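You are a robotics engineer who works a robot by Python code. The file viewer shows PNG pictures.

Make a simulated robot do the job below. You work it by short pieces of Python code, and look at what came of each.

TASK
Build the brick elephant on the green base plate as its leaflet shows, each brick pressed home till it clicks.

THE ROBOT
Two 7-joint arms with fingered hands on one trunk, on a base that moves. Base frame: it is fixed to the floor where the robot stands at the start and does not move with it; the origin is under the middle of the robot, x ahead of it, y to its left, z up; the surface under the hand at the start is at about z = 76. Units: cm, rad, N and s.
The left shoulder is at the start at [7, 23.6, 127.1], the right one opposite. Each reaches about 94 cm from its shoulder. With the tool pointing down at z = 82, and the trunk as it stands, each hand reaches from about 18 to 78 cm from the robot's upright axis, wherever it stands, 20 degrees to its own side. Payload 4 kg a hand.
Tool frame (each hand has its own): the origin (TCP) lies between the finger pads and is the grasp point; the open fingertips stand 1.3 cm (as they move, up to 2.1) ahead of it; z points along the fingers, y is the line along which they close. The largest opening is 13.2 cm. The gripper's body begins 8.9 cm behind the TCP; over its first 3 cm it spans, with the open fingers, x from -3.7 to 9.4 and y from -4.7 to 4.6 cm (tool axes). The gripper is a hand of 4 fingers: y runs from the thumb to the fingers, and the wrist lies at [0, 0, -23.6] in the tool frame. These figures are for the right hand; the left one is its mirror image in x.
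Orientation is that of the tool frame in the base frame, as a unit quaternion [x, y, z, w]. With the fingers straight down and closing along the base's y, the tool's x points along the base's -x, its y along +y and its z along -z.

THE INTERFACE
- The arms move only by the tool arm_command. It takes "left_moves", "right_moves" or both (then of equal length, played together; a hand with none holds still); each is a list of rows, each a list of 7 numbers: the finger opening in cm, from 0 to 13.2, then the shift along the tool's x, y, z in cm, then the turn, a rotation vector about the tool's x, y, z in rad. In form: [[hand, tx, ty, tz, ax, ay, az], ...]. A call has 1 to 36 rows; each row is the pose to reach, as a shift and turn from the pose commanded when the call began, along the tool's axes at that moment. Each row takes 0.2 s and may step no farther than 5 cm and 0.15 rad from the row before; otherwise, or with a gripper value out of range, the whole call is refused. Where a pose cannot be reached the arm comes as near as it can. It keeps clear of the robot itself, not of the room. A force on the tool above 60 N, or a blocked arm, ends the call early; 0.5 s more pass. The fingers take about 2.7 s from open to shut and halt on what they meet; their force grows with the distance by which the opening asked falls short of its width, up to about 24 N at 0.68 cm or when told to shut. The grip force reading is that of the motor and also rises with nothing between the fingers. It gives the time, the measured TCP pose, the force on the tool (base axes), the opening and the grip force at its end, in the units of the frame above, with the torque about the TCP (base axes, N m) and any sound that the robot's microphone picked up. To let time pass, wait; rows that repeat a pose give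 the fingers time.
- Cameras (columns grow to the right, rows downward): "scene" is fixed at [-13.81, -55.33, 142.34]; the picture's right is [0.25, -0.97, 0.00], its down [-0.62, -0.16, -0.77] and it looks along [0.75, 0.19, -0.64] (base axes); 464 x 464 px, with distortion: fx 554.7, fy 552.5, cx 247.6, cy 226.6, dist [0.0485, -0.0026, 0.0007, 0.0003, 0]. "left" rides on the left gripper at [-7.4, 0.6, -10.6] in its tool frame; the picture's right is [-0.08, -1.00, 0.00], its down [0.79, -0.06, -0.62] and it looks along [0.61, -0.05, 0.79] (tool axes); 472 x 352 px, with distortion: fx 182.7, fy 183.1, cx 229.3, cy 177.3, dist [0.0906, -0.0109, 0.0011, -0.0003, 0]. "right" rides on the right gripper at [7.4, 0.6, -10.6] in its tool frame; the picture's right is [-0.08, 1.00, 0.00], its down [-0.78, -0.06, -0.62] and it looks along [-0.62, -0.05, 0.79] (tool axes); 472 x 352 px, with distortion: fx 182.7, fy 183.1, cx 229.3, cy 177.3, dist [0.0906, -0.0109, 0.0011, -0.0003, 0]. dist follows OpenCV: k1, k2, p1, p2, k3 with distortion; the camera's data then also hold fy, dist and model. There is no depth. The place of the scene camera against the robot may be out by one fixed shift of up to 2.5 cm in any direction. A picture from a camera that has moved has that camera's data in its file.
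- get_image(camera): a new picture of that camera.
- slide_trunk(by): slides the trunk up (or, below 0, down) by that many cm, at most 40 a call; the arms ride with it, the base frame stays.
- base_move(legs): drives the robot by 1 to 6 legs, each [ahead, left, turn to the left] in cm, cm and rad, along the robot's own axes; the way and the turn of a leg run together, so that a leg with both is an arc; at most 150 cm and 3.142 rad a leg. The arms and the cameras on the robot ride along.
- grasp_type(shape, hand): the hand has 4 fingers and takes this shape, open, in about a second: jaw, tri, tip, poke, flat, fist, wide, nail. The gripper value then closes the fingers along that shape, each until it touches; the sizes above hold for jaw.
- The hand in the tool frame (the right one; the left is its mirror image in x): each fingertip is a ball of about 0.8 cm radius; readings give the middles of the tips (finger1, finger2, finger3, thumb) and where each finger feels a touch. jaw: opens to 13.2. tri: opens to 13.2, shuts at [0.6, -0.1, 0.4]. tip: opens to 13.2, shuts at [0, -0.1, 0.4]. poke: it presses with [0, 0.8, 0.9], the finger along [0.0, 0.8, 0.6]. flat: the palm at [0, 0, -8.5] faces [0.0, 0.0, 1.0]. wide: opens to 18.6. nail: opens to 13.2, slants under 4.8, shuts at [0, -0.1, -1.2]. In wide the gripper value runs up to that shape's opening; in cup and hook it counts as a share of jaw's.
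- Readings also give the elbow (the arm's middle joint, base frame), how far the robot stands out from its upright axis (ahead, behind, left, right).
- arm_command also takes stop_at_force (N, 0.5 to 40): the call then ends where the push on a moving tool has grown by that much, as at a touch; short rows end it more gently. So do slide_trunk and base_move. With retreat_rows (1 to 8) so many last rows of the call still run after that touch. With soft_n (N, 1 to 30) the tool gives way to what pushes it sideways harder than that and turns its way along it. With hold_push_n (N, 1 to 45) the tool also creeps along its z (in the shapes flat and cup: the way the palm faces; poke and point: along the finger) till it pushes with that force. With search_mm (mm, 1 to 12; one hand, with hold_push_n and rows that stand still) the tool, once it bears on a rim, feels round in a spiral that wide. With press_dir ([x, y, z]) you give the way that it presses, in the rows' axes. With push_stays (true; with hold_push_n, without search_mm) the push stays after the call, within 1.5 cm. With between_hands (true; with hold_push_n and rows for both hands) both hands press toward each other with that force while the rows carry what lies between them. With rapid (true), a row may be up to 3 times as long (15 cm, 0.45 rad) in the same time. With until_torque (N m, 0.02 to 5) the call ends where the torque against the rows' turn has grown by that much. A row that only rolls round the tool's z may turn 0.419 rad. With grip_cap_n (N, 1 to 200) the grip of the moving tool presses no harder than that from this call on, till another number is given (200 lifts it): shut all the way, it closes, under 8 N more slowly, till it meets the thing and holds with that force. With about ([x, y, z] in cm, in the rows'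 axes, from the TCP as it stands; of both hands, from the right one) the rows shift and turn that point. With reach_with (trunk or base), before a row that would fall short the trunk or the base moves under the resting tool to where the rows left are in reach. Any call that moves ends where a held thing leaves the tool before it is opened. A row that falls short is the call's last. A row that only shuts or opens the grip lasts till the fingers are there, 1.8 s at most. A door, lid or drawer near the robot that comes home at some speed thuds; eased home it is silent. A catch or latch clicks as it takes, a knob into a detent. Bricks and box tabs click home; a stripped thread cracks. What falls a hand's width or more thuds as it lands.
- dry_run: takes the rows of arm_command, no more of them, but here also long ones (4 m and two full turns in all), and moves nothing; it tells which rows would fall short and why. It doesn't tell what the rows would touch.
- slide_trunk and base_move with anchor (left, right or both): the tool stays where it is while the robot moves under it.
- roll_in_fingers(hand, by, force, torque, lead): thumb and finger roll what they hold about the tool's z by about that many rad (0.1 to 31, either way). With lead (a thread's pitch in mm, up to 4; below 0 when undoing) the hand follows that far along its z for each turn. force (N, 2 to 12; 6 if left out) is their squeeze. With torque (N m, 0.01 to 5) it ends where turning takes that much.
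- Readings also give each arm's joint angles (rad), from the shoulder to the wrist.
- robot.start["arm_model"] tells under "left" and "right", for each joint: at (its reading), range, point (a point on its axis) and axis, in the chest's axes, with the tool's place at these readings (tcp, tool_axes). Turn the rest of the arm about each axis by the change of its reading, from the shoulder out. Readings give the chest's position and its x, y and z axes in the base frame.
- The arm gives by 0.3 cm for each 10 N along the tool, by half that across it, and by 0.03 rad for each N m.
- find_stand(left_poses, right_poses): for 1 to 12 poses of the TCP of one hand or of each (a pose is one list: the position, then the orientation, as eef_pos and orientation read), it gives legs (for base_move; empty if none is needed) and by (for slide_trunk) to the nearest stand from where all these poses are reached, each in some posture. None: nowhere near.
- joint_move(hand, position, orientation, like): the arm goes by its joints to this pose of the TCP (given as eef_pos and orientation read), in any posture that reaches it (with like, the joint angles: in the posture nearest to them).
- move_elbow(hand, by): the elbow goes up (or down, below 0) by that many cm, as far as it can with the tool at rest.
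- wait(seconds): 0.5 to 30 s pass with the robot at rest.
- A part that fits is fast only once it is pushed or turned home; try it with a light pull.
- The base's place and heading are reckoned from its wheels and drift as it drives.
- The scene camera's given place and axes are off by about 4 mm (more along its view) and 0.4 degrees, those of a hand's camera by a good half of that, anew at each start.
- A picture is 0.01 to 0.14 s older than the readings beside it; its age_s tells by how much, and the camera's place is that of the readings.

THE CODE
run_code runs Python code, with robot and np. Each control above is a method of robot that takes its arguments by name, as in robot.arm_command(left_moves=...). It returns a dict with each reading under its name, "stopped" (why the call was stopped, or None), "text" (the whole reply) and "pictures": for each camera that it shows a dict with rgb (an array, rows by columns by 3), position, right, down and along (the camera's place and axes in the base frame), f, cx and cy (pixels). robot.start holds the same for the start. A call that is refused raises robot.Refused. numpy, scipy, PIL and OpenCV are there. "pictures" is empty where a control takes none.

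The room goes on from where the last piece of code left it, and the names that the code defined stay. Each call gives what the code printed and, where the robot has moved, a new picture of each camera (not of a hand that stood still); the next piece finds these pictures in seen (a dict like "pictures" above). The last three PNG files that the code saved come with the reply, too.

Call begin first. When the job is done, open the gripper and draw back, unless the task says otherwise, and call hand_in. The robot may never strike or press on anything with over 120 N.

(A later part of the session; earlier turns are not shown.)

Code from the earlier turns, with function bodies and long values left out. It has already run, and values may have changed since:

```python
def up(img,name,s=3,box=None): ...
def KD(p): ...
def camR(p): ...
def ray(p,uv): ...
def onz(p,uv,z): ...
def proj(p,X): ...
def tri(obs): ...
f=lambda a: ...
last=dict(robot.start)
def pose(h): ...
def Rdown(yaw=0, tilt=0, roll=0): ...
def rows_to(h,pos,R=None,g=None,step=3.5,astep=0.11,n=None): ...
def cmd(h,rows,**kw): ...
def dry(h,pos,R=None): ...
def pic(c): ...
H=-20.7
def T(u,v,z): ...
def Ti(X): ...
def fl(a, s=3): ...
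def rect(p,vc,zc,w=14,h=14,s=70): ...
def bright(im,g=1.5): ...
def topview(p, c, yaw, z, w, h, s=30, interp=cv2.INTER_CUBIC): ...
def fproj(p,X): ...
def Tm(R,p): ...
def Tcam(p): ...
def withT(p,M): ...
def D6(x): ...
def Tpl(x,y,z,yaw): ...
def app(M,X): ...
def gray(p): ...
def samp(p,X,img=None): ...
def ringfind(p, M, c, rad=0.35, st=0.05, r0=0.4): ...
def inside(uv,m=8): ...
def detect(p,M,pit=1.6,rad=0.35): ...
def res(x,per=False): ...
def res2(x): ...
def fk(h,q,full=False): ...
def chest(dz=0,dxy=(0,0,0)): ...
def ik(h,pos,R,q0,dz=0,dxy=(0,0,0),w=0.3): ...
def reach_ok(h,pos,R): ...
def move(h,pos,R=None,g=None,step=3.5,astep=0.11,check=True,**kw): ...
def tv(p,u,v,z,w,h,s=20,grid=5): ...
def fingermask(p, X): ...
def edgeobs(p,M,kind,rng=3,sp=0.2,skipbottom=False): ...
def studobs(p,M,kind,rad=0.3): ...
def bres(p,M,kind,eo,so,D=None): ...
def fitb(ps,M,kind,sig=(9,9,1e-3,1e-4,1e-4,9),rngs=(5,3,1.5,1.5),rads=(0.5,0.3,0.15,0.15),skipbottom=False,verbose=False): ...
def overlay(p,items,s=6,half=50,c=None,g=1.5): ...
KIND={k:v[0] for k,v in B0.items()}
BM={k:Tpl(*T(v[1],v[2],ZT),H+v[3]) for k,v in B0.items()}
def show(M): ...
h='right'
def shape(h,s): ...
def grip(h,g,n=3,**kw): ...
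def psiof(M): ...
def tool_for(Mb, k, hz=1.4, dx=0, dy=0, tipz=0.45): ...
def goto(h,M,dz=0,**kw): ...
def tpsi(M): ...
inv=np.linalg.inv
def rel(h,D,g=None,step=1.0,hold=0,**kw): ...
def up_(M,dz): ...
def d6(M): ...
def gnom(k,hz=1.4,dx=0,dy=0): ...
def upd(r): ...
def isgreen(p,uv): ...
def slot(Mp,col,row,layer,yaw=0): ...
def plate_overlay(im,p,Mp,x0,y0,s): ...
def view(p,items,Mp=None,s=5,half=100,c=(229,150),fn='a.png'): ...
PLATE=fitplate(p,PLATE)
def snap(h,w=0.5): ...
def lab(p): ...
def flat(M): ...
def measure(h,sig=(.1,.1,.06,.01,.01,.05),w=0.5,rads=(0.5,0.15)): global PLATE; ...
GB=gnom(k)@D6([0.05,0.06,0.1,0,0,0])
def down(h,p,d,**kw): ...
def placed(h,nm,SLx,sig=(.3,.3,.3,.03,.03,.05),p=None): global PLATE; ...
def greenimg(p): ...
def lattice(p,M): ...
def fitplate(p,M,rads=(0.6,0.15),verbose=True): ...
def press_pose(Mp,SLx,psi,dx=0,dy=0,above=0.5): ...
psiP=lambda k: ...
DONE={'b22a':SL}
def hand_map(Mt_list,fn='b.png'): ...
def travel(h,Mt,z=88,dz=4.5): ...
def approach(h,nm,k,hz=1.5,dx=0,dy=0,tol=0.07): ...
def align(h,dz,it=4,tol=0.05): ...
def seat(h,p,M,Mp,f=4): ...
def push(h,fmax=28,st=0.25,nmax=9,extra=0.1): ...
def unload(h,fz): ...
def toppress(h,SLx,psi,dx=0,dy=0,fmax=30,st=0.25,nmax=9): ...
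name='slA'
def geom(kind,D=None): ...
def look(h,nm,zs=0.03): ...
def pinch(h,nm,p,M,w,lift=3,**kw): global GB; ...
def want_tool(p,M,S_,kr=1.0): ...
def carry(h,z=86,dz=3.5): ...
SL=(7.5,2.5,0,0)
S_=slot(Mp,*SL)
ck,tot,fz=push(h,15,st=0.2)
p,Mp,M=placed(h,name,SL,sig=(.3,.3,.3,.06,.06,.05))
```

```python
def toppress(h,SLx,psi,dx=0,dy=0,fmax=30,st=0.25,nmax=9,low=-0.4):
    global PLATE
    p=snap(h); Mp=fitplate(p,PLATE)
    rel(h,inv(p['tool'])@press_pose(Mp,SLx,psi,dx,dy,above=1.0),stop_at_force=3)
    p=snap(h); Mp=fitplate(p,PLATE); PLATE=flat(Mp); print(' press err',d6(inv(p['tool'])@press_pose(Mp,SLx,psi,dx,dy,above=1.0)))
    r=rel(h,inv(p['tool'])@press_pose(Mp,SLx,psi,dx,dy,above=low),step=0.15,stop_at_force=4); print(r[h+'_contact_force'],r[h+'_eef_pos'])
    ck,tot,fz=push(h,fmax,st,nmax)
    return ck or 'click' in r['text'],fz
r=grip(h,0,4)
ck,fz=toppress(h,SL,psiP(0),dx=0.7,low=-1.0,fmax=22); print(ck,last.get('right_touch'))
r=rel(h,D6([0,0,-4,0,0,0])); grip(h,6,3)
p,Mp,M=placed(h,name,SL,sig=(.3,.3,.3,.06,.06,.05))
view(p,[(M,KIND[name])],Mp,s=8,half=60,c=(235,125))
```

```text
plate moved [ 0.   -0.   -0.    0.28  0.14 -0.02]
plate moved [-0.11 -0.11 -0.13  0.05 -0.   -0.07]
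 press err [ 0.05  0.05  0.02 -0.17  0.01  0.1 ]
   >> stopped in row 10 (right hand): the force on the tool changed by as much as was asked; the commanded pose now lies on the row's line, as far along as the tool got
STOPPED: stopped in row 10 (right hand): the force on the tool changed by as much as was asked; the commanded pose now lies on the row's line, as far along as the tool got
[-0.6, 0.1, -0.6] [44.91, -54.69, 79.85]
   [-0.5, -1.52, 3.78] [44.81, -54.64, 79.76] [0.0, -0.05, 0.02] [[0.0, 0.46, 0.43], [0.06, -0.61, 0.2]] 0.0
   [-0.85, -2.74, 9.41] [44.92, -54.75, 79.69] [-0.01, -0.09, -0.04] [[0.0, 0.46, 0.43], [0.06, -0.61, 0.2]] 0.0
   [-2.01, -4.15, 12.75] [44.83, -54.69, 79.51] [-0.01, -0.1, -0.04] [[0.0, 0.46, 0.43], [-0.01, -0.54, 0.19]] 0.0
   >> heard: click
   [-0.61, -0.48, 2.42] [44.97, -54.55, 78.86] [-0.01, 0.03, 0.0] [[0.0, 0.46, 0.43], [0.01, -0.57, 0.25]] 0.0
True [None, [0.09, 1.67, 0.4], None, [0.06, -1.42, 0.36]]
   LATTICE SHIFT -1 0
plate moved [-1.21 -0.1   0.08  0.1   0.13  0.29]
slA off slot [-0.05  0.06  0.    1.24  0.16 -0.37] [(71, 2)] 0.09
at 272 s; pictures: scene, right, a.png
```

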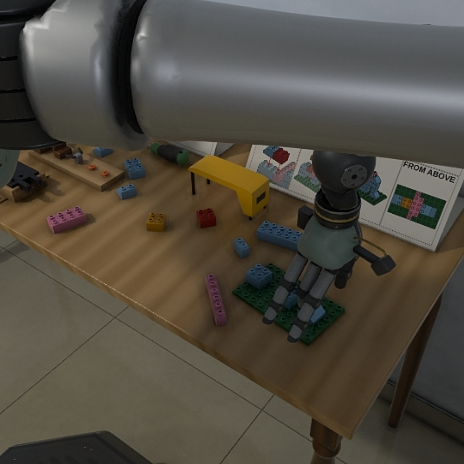

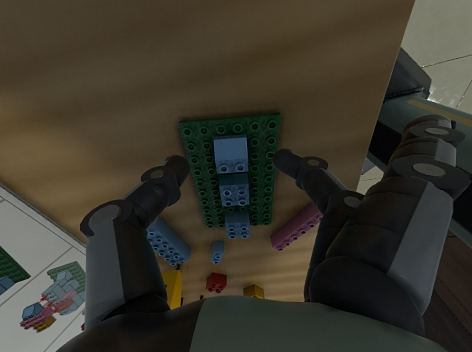

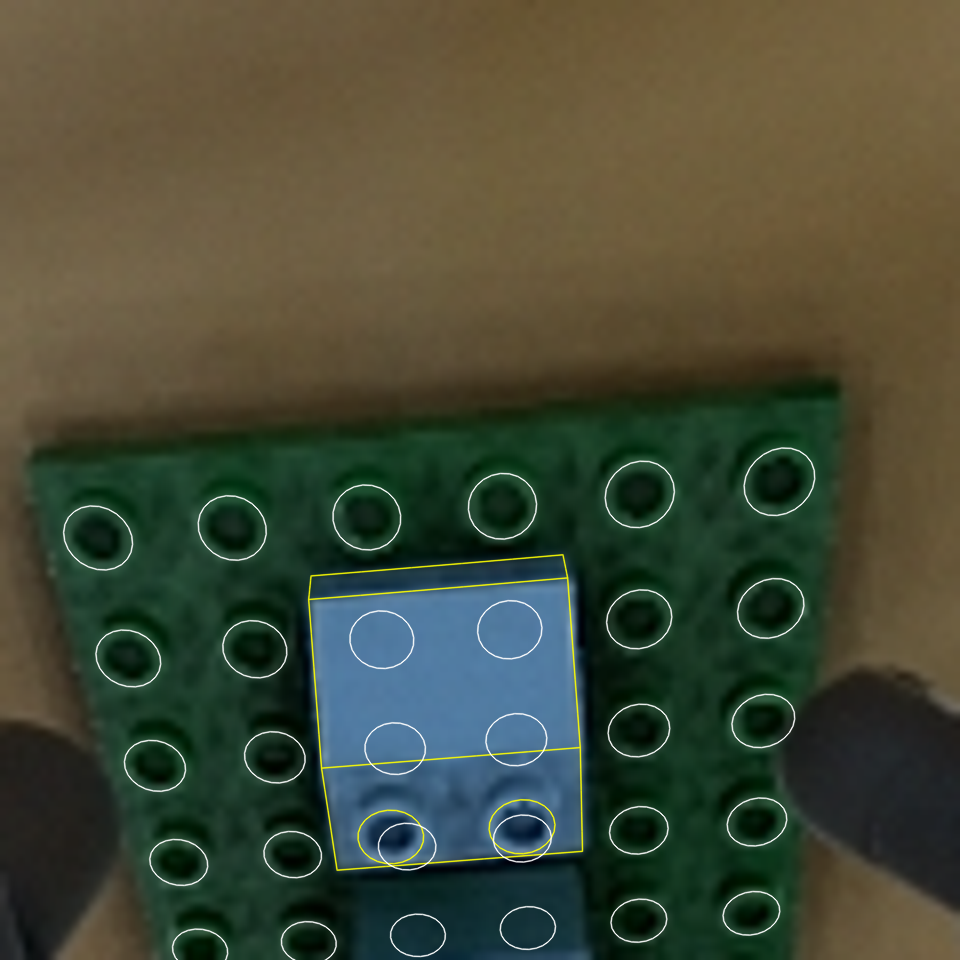

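```python
DONE['slA']=SL
c=pose(h)[0]; move(h,[c[0],c[1],88])
shape(h,'jaw'); grip(h,5.4,3)
name='b26';k=0
travel(h,tool_for(BM[name],k,1.4),z=88)
p,M=approach(h,name,k,hz=1.4)
view(p,[(M,KIND[name])],s=4,half=130,c=(230,150))
```

```text
b26 [ 75.16 -20.    75.88 -82.36   0.     0.  ] [(91, 12)] 0.09
b26 [ 75.09 -19.96  75.91 -82.17   0.     0.  ] [(91, 12)] 0.1
  err [ 0.04  0.03  0.   -0.26 -0.36 -0.06] [0.34, 0.01, -0.1]
at 282 s; pictures: scene, right, a.png
```

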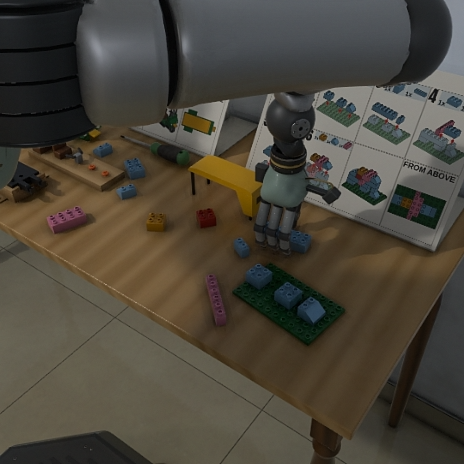

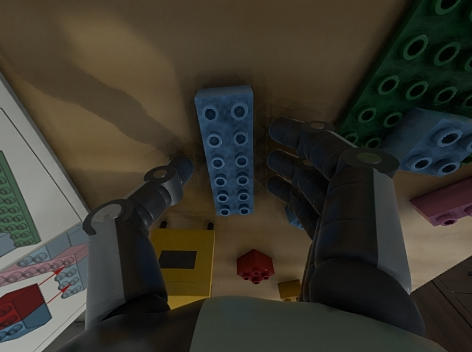

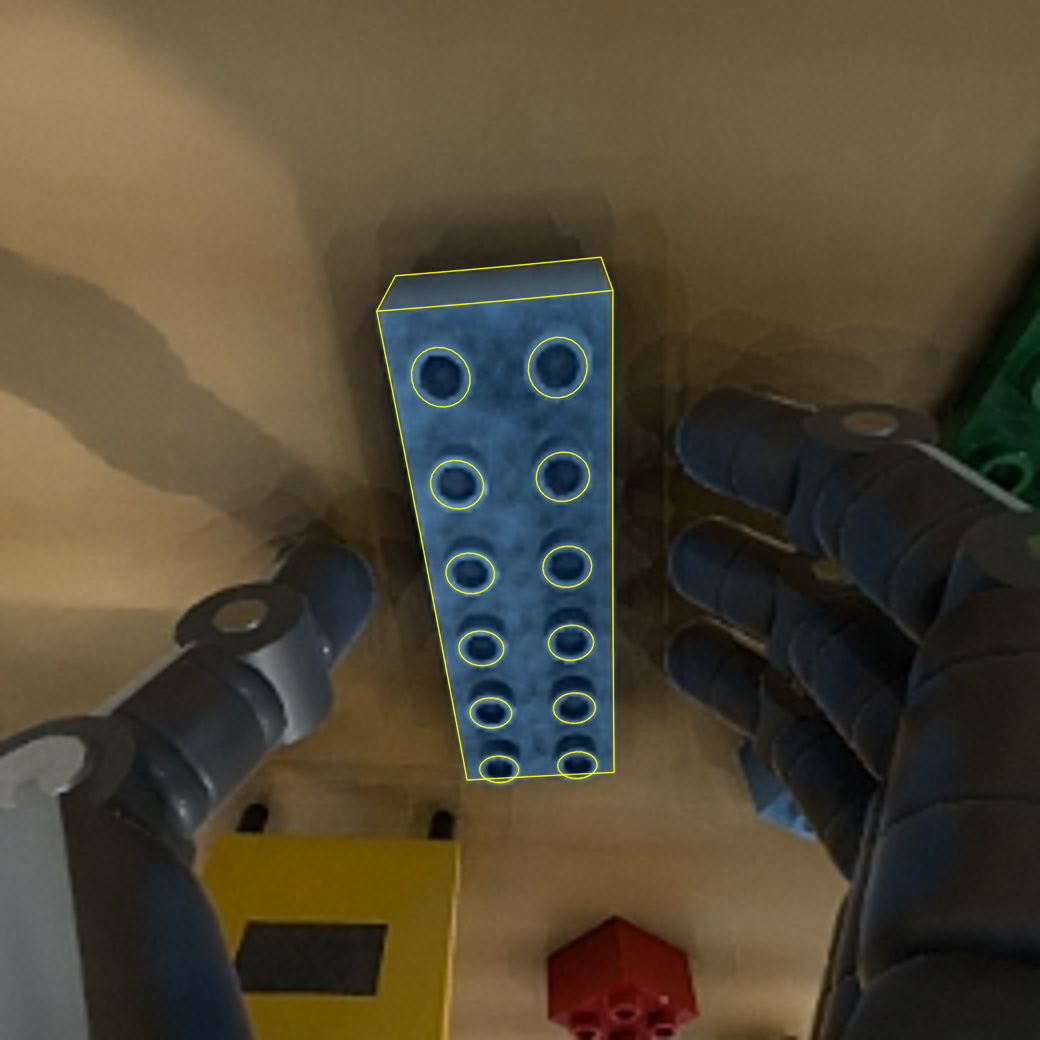

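```python
p,M=pinch(h,name,p,M,3.2)
SL=(2.5,2.5,1,0)
carry(h,z=87,dz=3)
p,Mp,M=align(h,0.85)
view(p,[(slot(Mp,*DONE[n]),KIND[n],(255,0,0)) for n in DONE]+[(M,KIND[name])],Mp,s=4,half=130,c=(230,130))
```

```text
grip 2.75 24.2 [[2.28, 1.64, 0.47], [-0.04, 1.57, 0.52], [-2.26, 1.62, 0.64], [-0.06, -1.63, 0.35]] [[2.32, 2.07, 0.47], [-0.05, 2.13, 0.54], [-2.28, 2.24, 0.51], [-0.04, -2.17, 0.36]] [0.04, 0.0, -0.07]
[(127, 12)] 0.08
in hand vs before [-0.04  0.04  0.01  1.67  0.62  0.16]
tips in brick frame [[2.3, -2.05, 1.46], [-0.07, -2.11, 1.35], [-2.32, -2.07, 1.36], [-0.05, 2.2, 1.43]]
psi 81.24976596816458
plate moved [-0.04  0.1  -0.09  0.13 -0.32  0.17]
 in hand [ 0.    0.01 -0.    0.06  0.06 -0.05] [(125, 12)] 0.13
 off slot [-0.04  0.22  2.93  1.31  1.34 -0.21] F [-0.3, 0.28, 0.05]
plate moved [ 0.01 -0.04  0.11 -0.01 -0.15  0.01]
 in hand [-0.    0.03 -0.02 -0.34  0.07 -0.03] [(92, 12)] 0.11
 off slot [ 0.04  0.06  0.82 -0.39  1.14 -0.12] F [0.09, 0.15, -0.12]
plate moved [ 0.13 -0.05  0.07 -0.03 -0.31  0.05]
 in hand [-0.    0.03 -0.02 -0.35  0.09 -0.02] [(91, 12)] 0.11
 off slot [ 0.08 -0.05  0.85 -0.07  0.82 -0.18] F [0.02, -0.06, -0.2]
plate moved [-0.01  0.14  0.01  0.14 -0.21 -0.09]
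 in hand [ 0.    0.03 -0.02 -0.32  0.05 -0.03] [(91, 12)] 0.1
 off slot [-0.    0.05  0.93  0.12  1.03  0.39] F [0.17, -0.04, 0.34]
plate moved [-0.1  -0.1  -0.09 -0.1  -0.21  0.02]
 in hand [ 0.    0.03 -0.02 -0.4   0.05 -0.  ] [(91, 12)] 0.1
 off slot [ 0.01 -0.07  0.8   0.1   1.05 -0.12] F [-0.15, -0.14, -0.08]
at 295 s; pictures: scene, right, a.png
```

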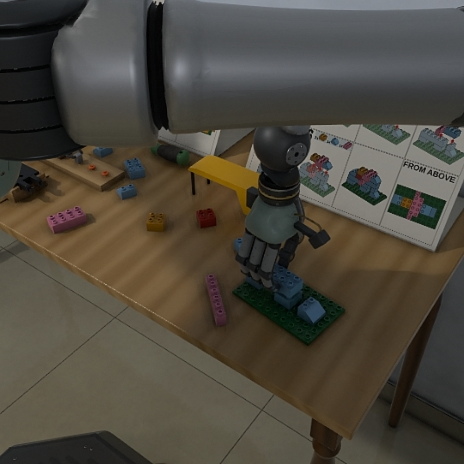

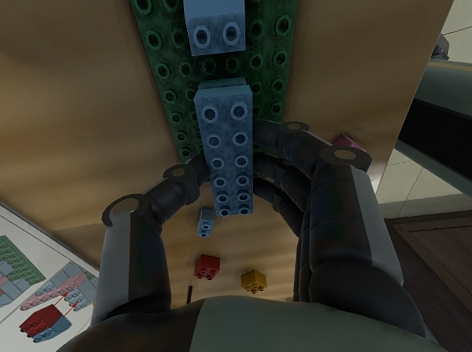

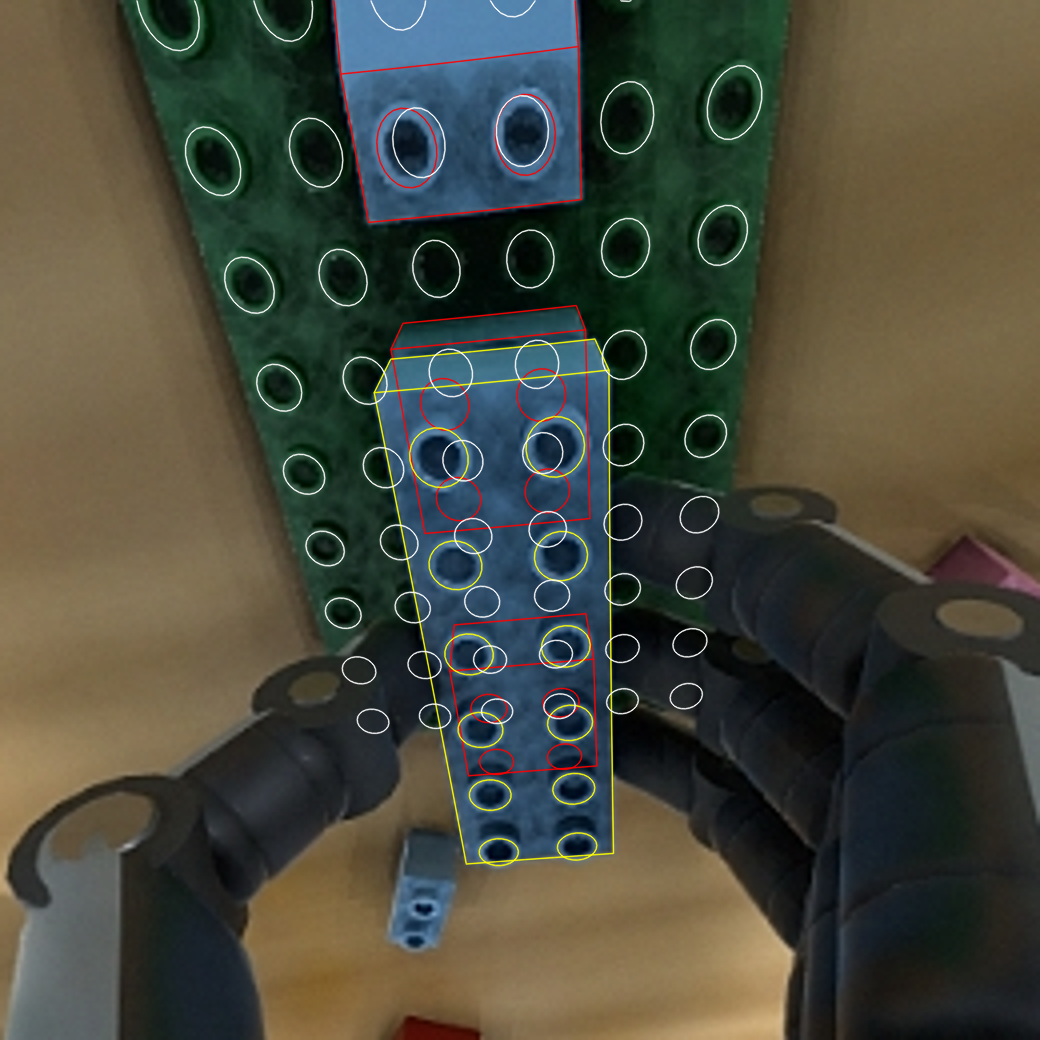

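```python
PITCH=1.0
p,Mp,M=align(h,0.7,it=2,tol=0.06) if False else (p,Mp,M)
r=rel(h,inv(p['tool'])@want_tool(p,M,up_(slot(Mp,*SL),0.7)),stop_at_force=4)
p,Mp,M=align(h,0.7,it=3,tol=0.06)
p,Mp,M=seat(h,p,M,Mp)
```

```text
plate moved [ 0.04  0.03 -0.02 -0.18 -0.23 -0.06]
 in hand [ 0.    0.03 -0.02 -0.3   0.06 -0.04] [(92, 12)] 0.11
 off slot [ 0.    0.01  0.73  0.26  0.24 -0.15] F [0.04, -0.18, -0.26]
   >> stopped in row 7 (right hand): the force on the tool changed by as much as was asked; the commanded pose now lies on the row's line, as far along as the tool got
STOPPED: stopped in row 7 (right hand): the force on the tool changed by as much as was asked; the commanded pose now lies on the row's line, as far along as the tool got
[-0.8, -0.3, 1.5] [[2.3, 1.54, 0.45], [0.1, 1.6, 0.58], [-2.33, 1.54, 0.46], [-0.01, -1.54, 0.29]]
plate moved [-0.11 -0.1   0.01 -0.12 -0.17  0.15]
 in hand [-0.01  0.03 -0.01 -0.33  0.35 -0.  ] [(92, 12)] 0.12
 off slot [-0.05  0.02  0.27  0.2   0.61 -0.17] F [-0.92, 0.06, 2.14]
at 298 s; pictures: scene, right
```

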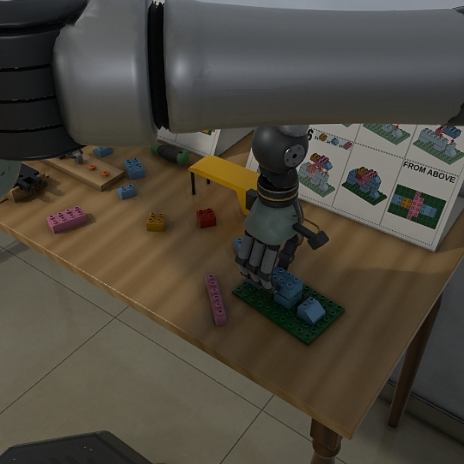

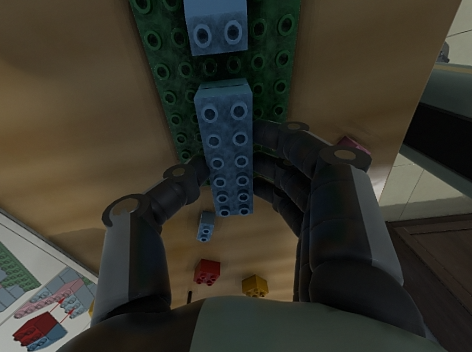

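```python
ck,tot,fz=push(h,26,st=0.2,nmax=10); print(ck)
p,Mp,M=measure(h,sig=(.2,.2,.2,.03,.03,.05))
```

```text
[-0.13, -0.21, 6.34] [49.75, -45.88, 80.72] [0.03, 0.0, -0.01] [[-0.05, 2.13, 0.54], [-0.04, -2.17, 0.36]] 2.7
   [-1.8, -0.71, 9.37] [49.75, -45.83, 80.54] [0.0, -0.01, 0.03] [[-0.05, 2.13, 0.54], [-0.04, -2.17, 0.36]] 2.71
   [-3.04, -0.67, 14.33] [49.76, -45.82, 80.49] [-0.01, 0.04, 0.02] [[-0.05, 2.13, 0.54], [-0.04, -2.17, 0.36]] 2.72
   [-2.07, -1.49, 16.71] [49.84, -45.77, 80.38] [-0.01, 0.05, -0.04] [[-0.05, 2.13, 0.54], [-0.04, -2.17, 0.36]] 2.84
   [-1.69, -1.34, 19.47] [49.84, -45.86, 80.47] [-0.01, 0.03, -0.02] [[-0.05, 2.13, 0.54], [0.06, -2.25, 0.26]] 2.87
   [-1.66, -2.54, 19.97] [49.9, -45.78, 80.15] [0.04, 0.05, 0.02] [[0.03, 2.17, 0.52], [0.06, -2.25, 0.26]] 2.91
   [-2.38, -2.42, 24.62] [49.91, -45.78, 80.11] [0.05, 0.08, 0.03] [[0.03, 2.17, 0.52], [-0.01, -2.13, 0.22]] 2.94
   [-2.84, -2.41, 27.6] [49.81, -45.88, 80.12] [0.05, 0.14, 0.02] [[-0.01, 2.06, 0.5], [-0.01, -2.13, 0.22]] 2.97
False
plate moved [-0.08 -0.03 -0.02 -0.05 -0.11 -0.02]
 in hand [ 0.02 -0.01  0.23  0.71  0.32 -0.01] [(123, 12)] 0.1
 off slot [-0.03  0.02 -0.    1.15  0.58 -0.07] F [-2.91, -2.64, 27.24]
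at 306 s; pictures: scene, right
```

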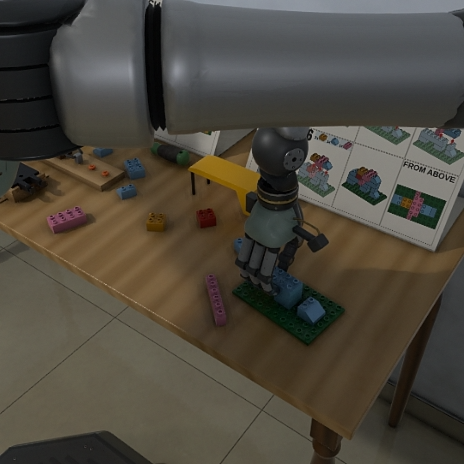

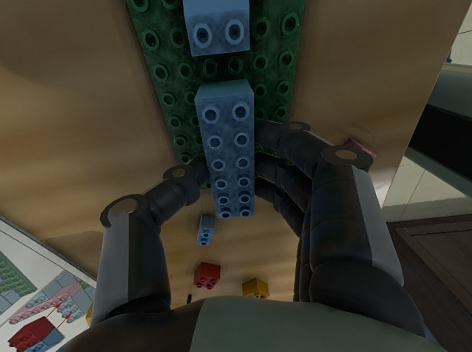

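```python
PITCH=0
unload(h,27.2)
r=grip(h,4.6,4)
r=rel(h,D6([0,0,-4,0,0,0]))
p,Mp,M=placed(h,name,SL)
shape(h,'tip'); r=grip(h,0,6)
ck,fz=toppress(h,SL,psiP(0),dx=0,fmax=28); print(ck)
r=rel(h,D6([0,0,-4,0,0,0])); grip(h,6,3)
p,Mp,M=placed(h,name,SL)
view(p,[(M,KIND[name])],Mp,s=5,half=100,c=(235,125))
```

```text
unloaded [-0.02, 0.37, 1.39]
plate moved [ 0.06  0.02  0.02  0.06 -0.28 -0.02]
b26 off slot [-0.02  0.04 -0.02  0.98  0.55 -0.15] [(83, 12)] 0.12
plate moved [ 0.    0.    0.01  0.19 -0.25  0.  ]
plate moved [-0.06  0.01  0.13 -0.   -0.22 -0.05]
 press err [-0.02 -0.09 -0.04  0.14 -0.19 -0.04]
   >> stopped in row 7 (right hand): the force on the tool changed by as much as was asked; the commanded pose now lies on the row's line, as far along as the tool got
STOPPED: stopped in row 7 (right hand): the force on the tool changed by as much as was asked; the commanded pose now lies on the row's line, as far along as the tool got
[-0.3, 0.2, 1.0] [49.81, -45.75, 82.31]
   [0.39, -0.37, 6.32] [49.79, -45.75, 82.29] [-0.01, -0.09, -0.03] [[0.02, 0.47, 0.46], [-0.03, -0.69, 0.23]] 0.01
   [-0.08, -2.23, 11.7] [49.8, -45.87, 82.24] [-0.09, -0.08, -0.04] [[0.02, 0.47, 0.46], [-0.03, -0.69, 0.23]] 0.01
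   >> heard: click
   [-0.31, -3.07, 16.18] [49.89, -45.82, 82.1] [-0.11, -0.13, 0.0] [[0.02, 0.47, 0.46], [0.07, -0.59, 0.26]] 0.01
True
plate moved [ 0.07 -0.1  -0.2   0.04 -0.17  0.09]
b26 off slot [-0.01  0.04 -0.03  0.01  0.5  -0.11] [(90, 12)] 0.11
at 330 s; pictures: scene, right, a.png
```

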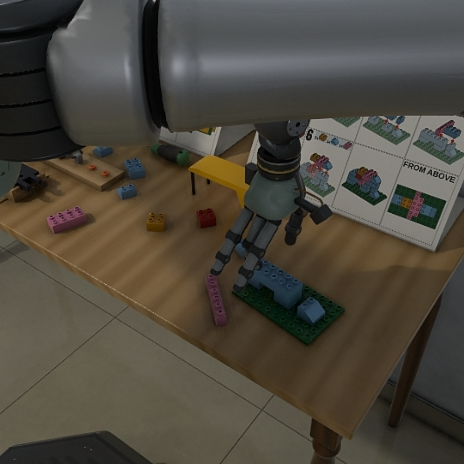

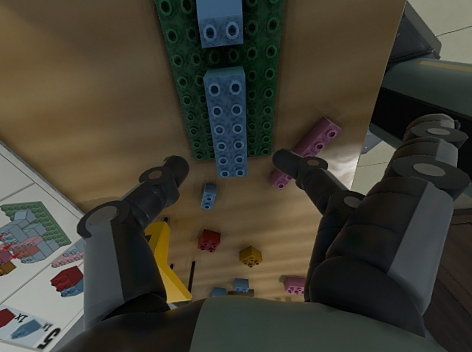

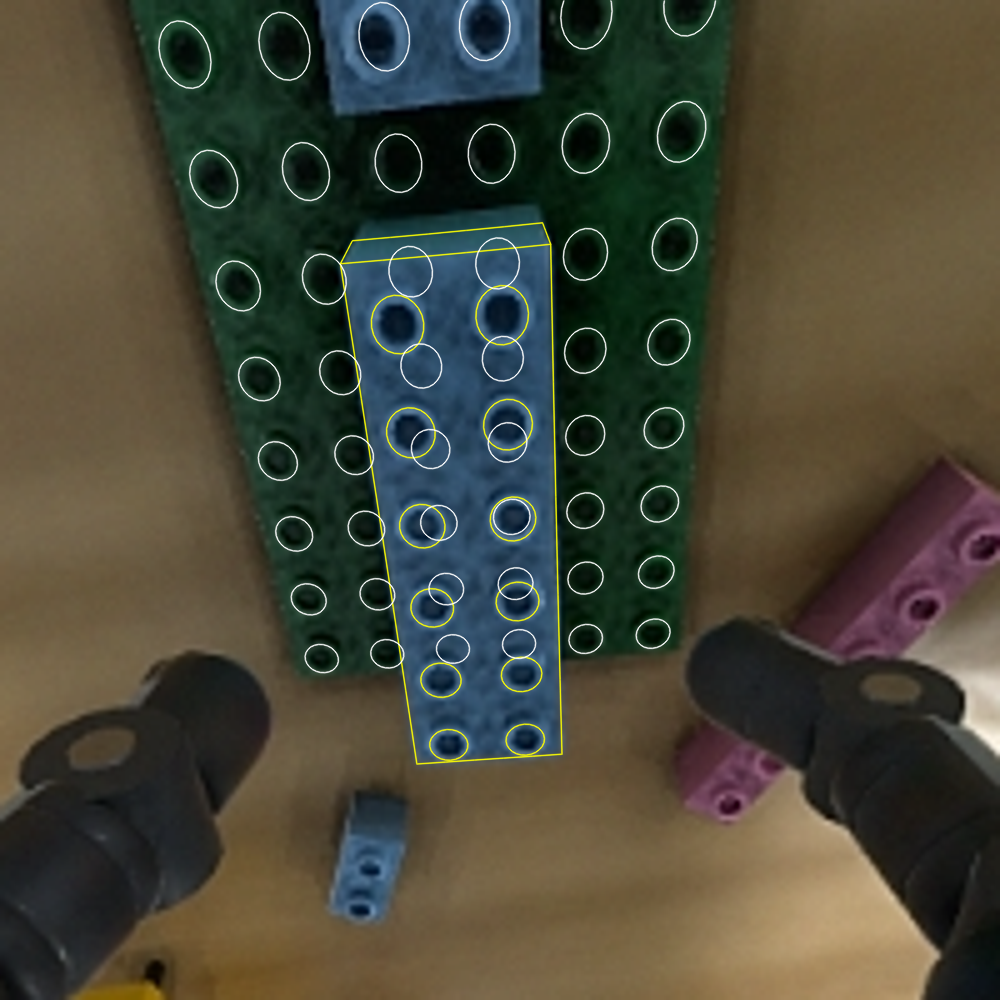

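```python
DONE['b26']=SL
grip(h,0,5)
for dx in (3.2,-3.2):
    ck,fz=toppress(h,SL,psiP(0),dx=dx,fmax=18,st=0.35); print(ck)
    r=rel(h,D6([0,0,-2.5,0,0,0]))
r=rel(h,D6([0,0,-2,0,0,0])); grip(h,4.0,3)
p,Mp,M=placed(h,name,SL)
name='b12';k=0
NEW=Tpl(*T(76,-29,75.9),H+psiP(0)+90)
print(tpsi(tool_for(NEW,0)),tpsi(tool_for(NEW,1)),tpsi(tool_for(NEW,3)))
hand_map([(tool_for(BM[name],0),4),(tool_for(NEW,0),4),(tool_for(NEW,1),5)])
```

```text
plate moved [ 0.    0.    0.02 -0.02 -0.26 -0.  ]
plate moved [ 0.    0.11  0.09  0.15 -0.35 -0.08]
 press err [ 0.01  0.    0.04 -0.2   0.05 -0.06]
   >> stopped in row 6 (right hand): the force on the tool changed by as much as was asked; the commanded pose now lies on the row's line, as far along as the tool got
STOPPED: stopped in row 6 (right hand): the force on the tool changed by as much as was asked; the commanded pose now lies on the row's line, as far along as the tool got
[-0.4, -0.3, 0.5] [48.23, -48.73, 82.23]
   [0.47, 0.05, 8.84] [48.27, -48.74, 82.2] [0.01, -0.07, 0.0] [[0.0, 0.35, 0.47], [0.06, -0.73, 0.19]] 0.0
   [-0.3, -1.84, 14.16] [48.32, -48.76, 82.15] [-0.09, -0.1, -0.03] [[0.04, 0.38, 0.51], [0.06, -0.73, 0.19]] 0.0
   [0.32, -3.13, 21.03] [48.35, -48.68, 82.09] [-0.11, -0.11, -0.04] [[0.04, 0.38, 0.51], [0.0, -0.6, 0.07]] 0.0
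False
plate moved [ 0.12  0.03 -0.05  0.06 -0.16  0.  ]
plate moved [-0.01 -0.01 -0.02  0.29 -0.43  0.07]
 press err [ 0.05  0.01 -0.06 -0.1   0.1   0.09]
   >> stopped in row 6 (right hand): the force on the tool changed by as much as was asked; the commanded pose now lies on the row's line, as far along as the tool got
STOPPED: stopped in row 6 (right hand): the force on the tool changed by as much as was asked; the commanded pose now lies on the row's line, as far along as the tool got
[-0.4, -0.1, 0.9] [51.3, -43.06, 82.44]
   [-1.01, -0.85, 9.42] [51.34, -43.03, 82.4] [0.0, -0.03, 0.02] [[0.04, 0.38, 0.51], [0.04, -0.69, 0.23]] 0.0
   [-0.84, -2.89, 17.6] [51.22, -43.14, 82.18] [-0.1, -0.06, -0.01] [[0.04, 0.38, 0.51], [0.02, -0.55, 0.09]] 0.0
   [-2.18, -3.88, 24.54] [51.26, -43.15, 82.14] [-0.07, -0.05, 0.01] [[0.04, 0.38, 0.51], [0.02, -0.55, 0.09]] 0.0
False
plate moved [-0.06  0.07  0.12  0.19 -0.3  -0.08]
b26 off slot [ 0.    0.06 -0.05  0.76  0.6  -0.08] [(56, 12)] 0.06
-8.391149234374708 81.60885076562528 -98.39114923437474
at 357 s; pictures: scene, right, b.png
```

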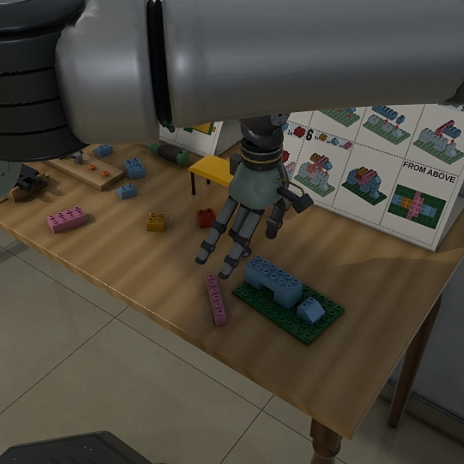

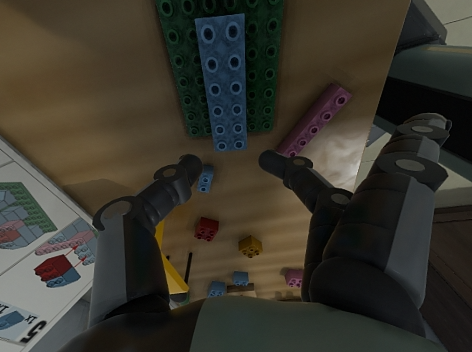

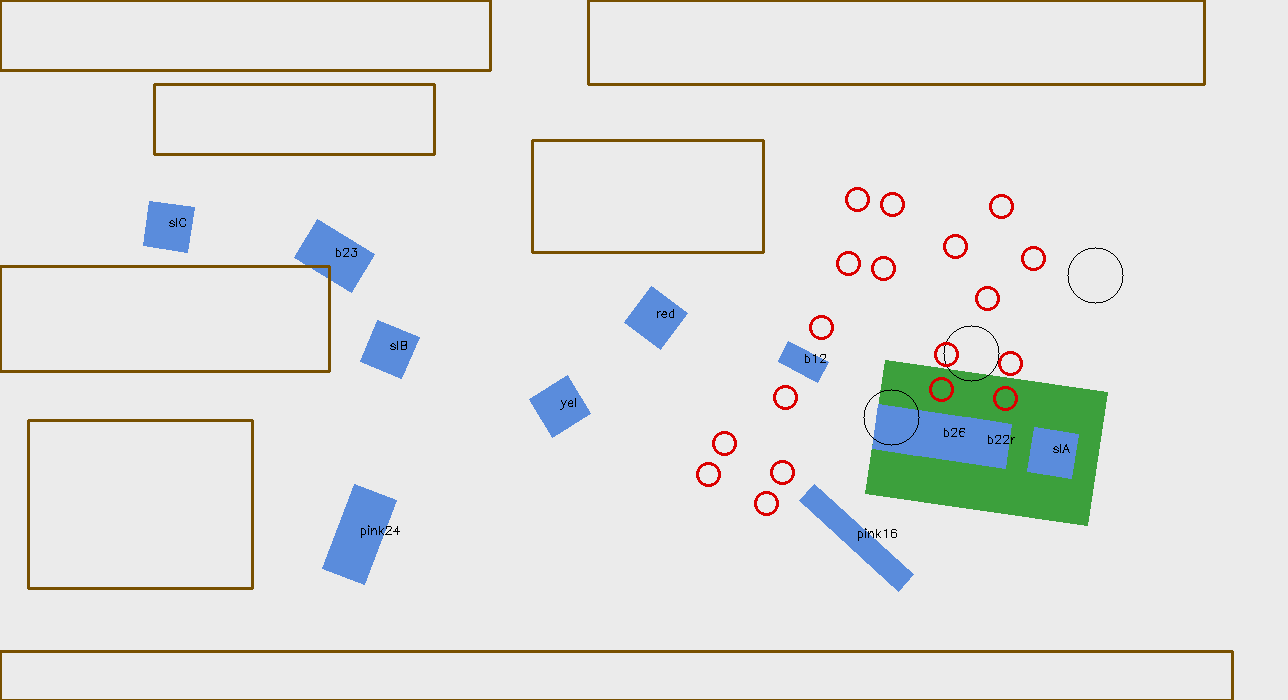

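```python
NEW=Tpl(*T(77,-31,75.9),H+225)
grip(h,3.6,2)
travel(h,tool_for(BM[name],k,1.3),z=87)
p,M=approach(h,name,k,hz=1.3)
view(p,[(M,KIND[name])],s=6,half=80,c=(230,150),fn='b.png')
p,M=pinch(h,name,p,M,1.6)
view(p,[(M,KIND[name])],s=6,half=80,c=(230,150))
```

```text
b12 [  68.09  -15.45   75.89 -117.99    0.      0.  ] [(18, 2)] 0.16
b12 [  68.12  -15.39   75.9  -117.71    0.      0.  ] [(39, 2)] 0.08
  err [-0.07 -0.02  0.08  0.05 -0.13 -0.43] [0.46, -0.24, -0.01] 
b12 [  68.23  -15.33   75.91 -117.68    0.      0.  ] [(40, 2)] 0.1
  err [ 0.05  0.03  0.03 -0.25  0.35 -0.02] [-0.24, 0.28, 0.42] 
grip 1.25 24.0 [None, [-0.03, 0.75, 0.39], None, [-0.01, -0.79, 0.31]] [[2.32, 8.86, -0.06], [0.03, 1.25, 0.38], [-2.33, 7.98, 0.35], [0.03, -1.42, 0.31]] [-0.01, -0.03, 0.02]
[(16, 2)] 0.07
in hand vs before [-0.11 -0.02 -0.01  0.5  -0.06  0.19]
tips in brick frame [[2.27, -8.63, 1.77], [0.09, -1.19, 1.41], [-2.2, -7.67, 1.54], [0.1, 1.48, 1.47]]
at 370 s; pictures: scene, right, b.png, a.png
```

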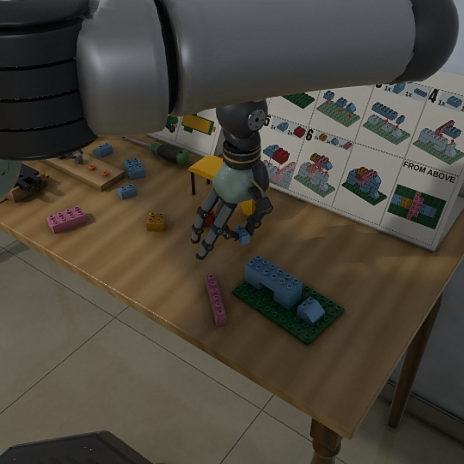

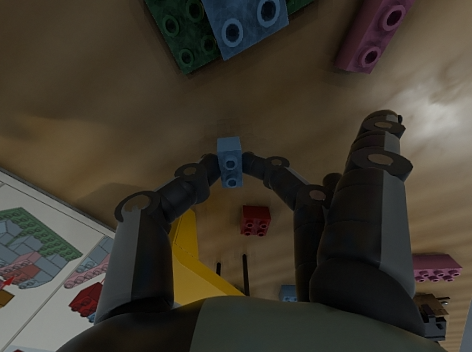

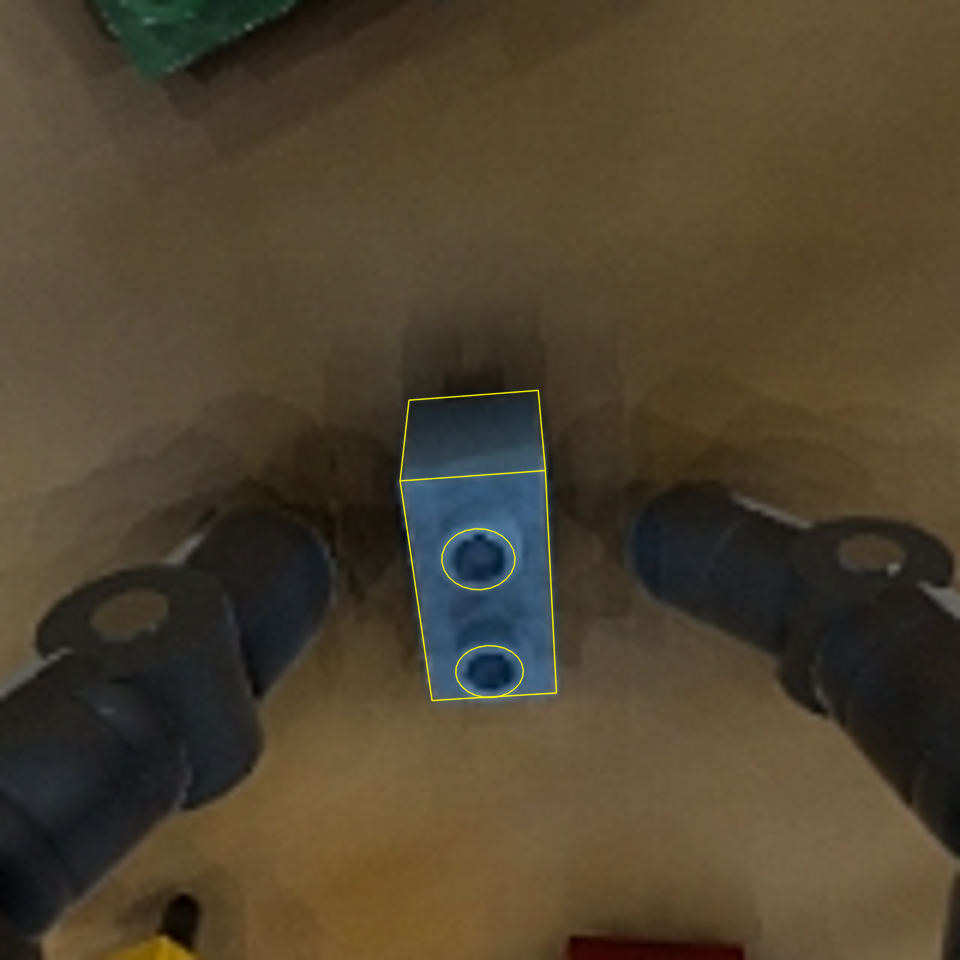

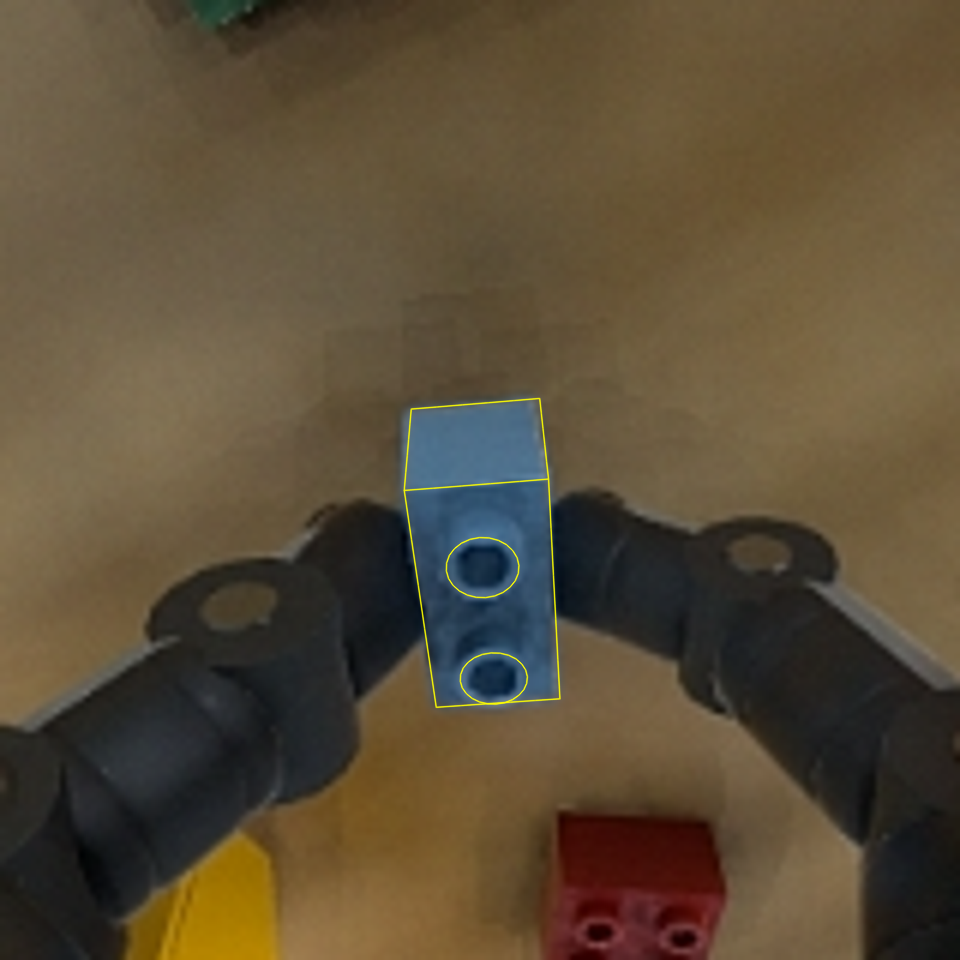

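```python
def setdown(h,nm,NEW,w,z=87):
    Mt=NEW@inv(GB); Mt=Tm(Rdown(H+tpsi(Mt)),Mt[:3,3]); travel(h,Mt,z=z,dz=1.2)
    r=rel(h,D6([0,0,1.6,0,0,0]),step=0.12,stop_at_force=2.5); print(r[h+'_contact_force'],r[h+'_eef_pos'],Mt[:3,3])
    if not r['stopped']: raise RuntimeError('no touch')
    grip(h,w+0.4,3); grip(h,w+1.6,3); rel(h,D6([0,0,-4.5,0,0,0])); BM[nm]=NEW.copy()
    return look(h,nm)
p,M=setdown(h,name,NEW,1.6)
k=1; grip(h,5.4,3)
travel(h,tool_for(BM[name],k,1.45),z=83)
p,M=approach(h,name,k,hz=1.45,tol=0.05)
view(p,[(M,KIND[name])],s=6,half=80,c=(230,150))
```

```text
>> stopped in row 13 (right hand): the force on the tool changed by as much as was asked; the commanded pose now lies on the row's line, as far along as the tool got
STOPPED: stopped in row 13 (right hand): the force on the tool changed by as much as was asked; the commanded pose now lies on the row's line, as far along as the tool got
[0.2, -0.1, 0.9] [60.94, -56.23, 77.66] [ 61.04 -56.3   77.69]
b12 [  76.99  -30.98   75.83 -135.01    0.      0.  ] [(18, 2)] 0.09
b12 [  76.81  -30.96   75.89 -135.47    0.     -0.  ] [(55, 2)] 0.06
b12 [  76.91  -30.95   75.89 -134.99   -0.     -0.  ] [(49, 2)] 0.07
  err [ 0.02  0.1   0.04 -0.25  0.01 -0.54] [-0.22, 0.53, 0.17] 
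b12 [  77.07  -31.12   75.73 -134.79    0.     -0.  ] [(49, 2)] 0.08
  err [-0.01 -0.07 -0.01  0.12 -0.02 -0.32] [0.05, -0.04, -0.27]
at 392 s; pictures: scene, right, a.png
```

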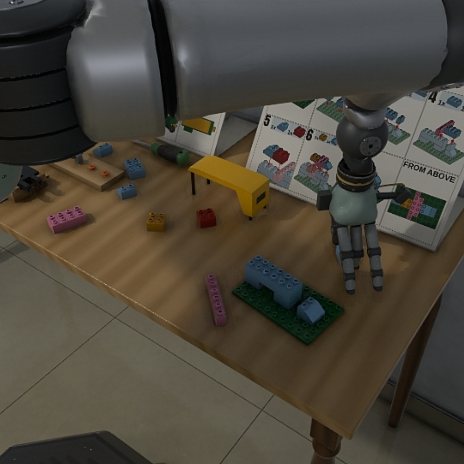

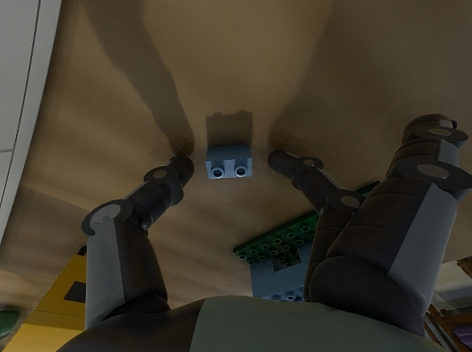

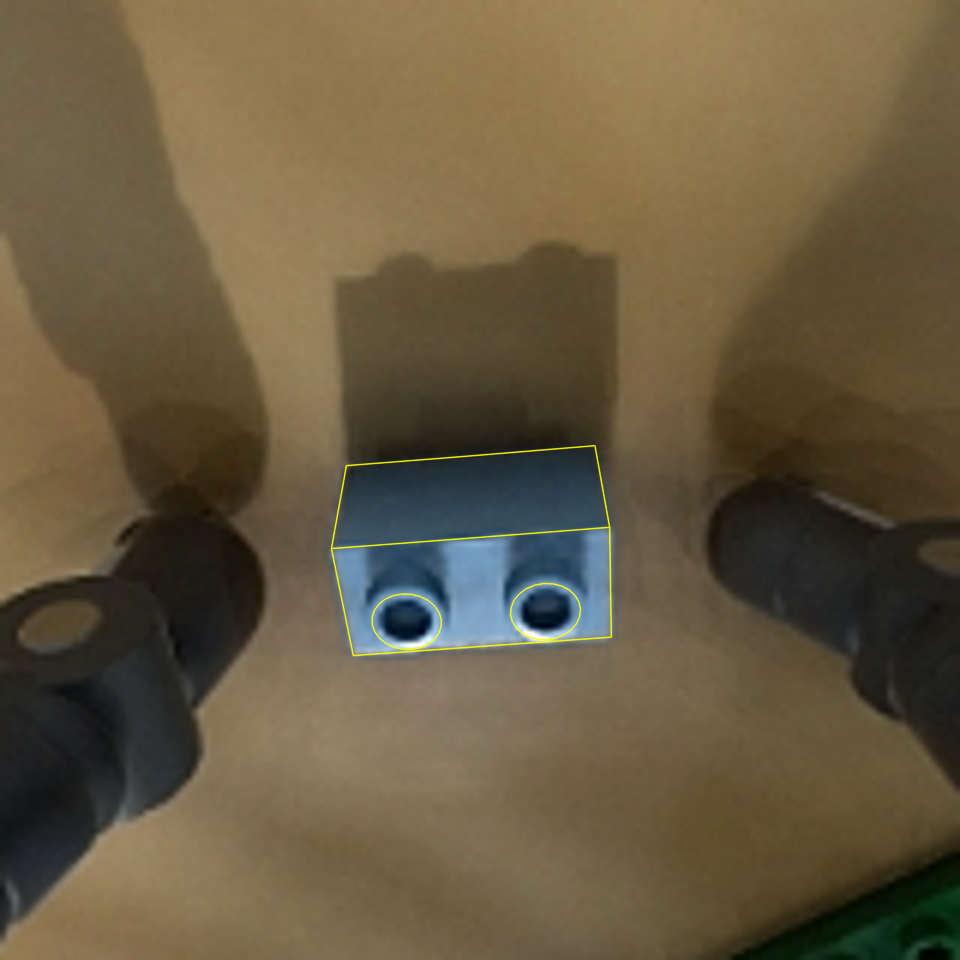

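```python
p,M=pinch(h,name,p,M,3.2)
SL=(7,2.5,1,270)
carry(h,z=87,dz=3)
p,Mp,M=align(h,0.8)
p,Mp,M=seat(h,p,M,Mp,f=3)
view(p,[(slot(Mp,*DONE[n]),KIND[n],(255,0,0)) for n in ('slA','b26')]+[(M,KIND[name])],None,s=6,half=80,c=(230,150))
```

```text
grip 2.79 24.8 [None, [0.0, 1.58, 0.39], None, [-0.01, -1.49, 0.28]] [[2.37, 8.13, 0.21], [0.0, 2.11, 0.49], [-2.31, 8.47, 0.13], [-0.01, -2.12, 0.36]] [0.06, -0.05, 0.13]
[(47, 2)] 0.08
in hand vs before [ 0.11 -0.    0.12  0.17  1.24  0.  ]
tips in brick frame [[7.88, 2.29, 1.63], [2.05, 0.01, 1.33], [8.38, -2.34, 1.85], [-2.18, 0.02, 1.36]]
psi 81.28440089922452
plate moved [ 0.23  0.09 -0.14 -0.07 -0.09 -0.11]
 in hand [-0.    0.02  0.03 -0.07  0.08 -0.32] [(49, 2)] 0.09
 off slot [-0.29 -0.12  3.    0.02  1.62 -0.22] F [0.05, -0.19, -0.04]
plate moved [-0.03 -0.09  0.06  0.2   0.01  0.07]
 in hand [ 0.01  0.05  0.07 -0.17 -0.17 -0.09] [(58, 2)] 0.08
 off slot [ 0.04  0.04  0.87  0.34 -0.47  0.35] F [0.15, -0.58, 0.14]
plate moved [-0.08  0.   -0.03  0.07  0.    0.05]
 in hand [-0.    0.02  0.03 -0.1   0.1  -0.14] [(51, 2)] 0.08
 off slot [-0.    0.02  0.78  0.06  0.23 -0.22] F [0.14, -0.01, -0.07]
   >> stopped in row 7 (right hand): the force on the tool changed by as much as was asked; the commanded pose now lies on the row's line, as far along as the tool got
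STOPPED: stopped in row 7 (right hand): the force on the tool changed by as much as was asked; the commanded pose now lies on the row's line, as far along as the tool got
[0.4, 0.1, 0.2] [None, [-0.01, 1.6, 0.34], None, [0.04, -1.53, 0.26]]
plate moved [ 0.01 -0.1   0.1   0.07 -0.09  0.12]
 in hand [-0.    0.02  0.04 -0.15  0.01 -0.35] [(58, 2)] 0.08
 off slot [-0.05  0.02  0.34  0.01  0.12 -0.43] F [-0.08, -0.18, -0.49]
at 407 s; pictures: scene, right, a.png
```

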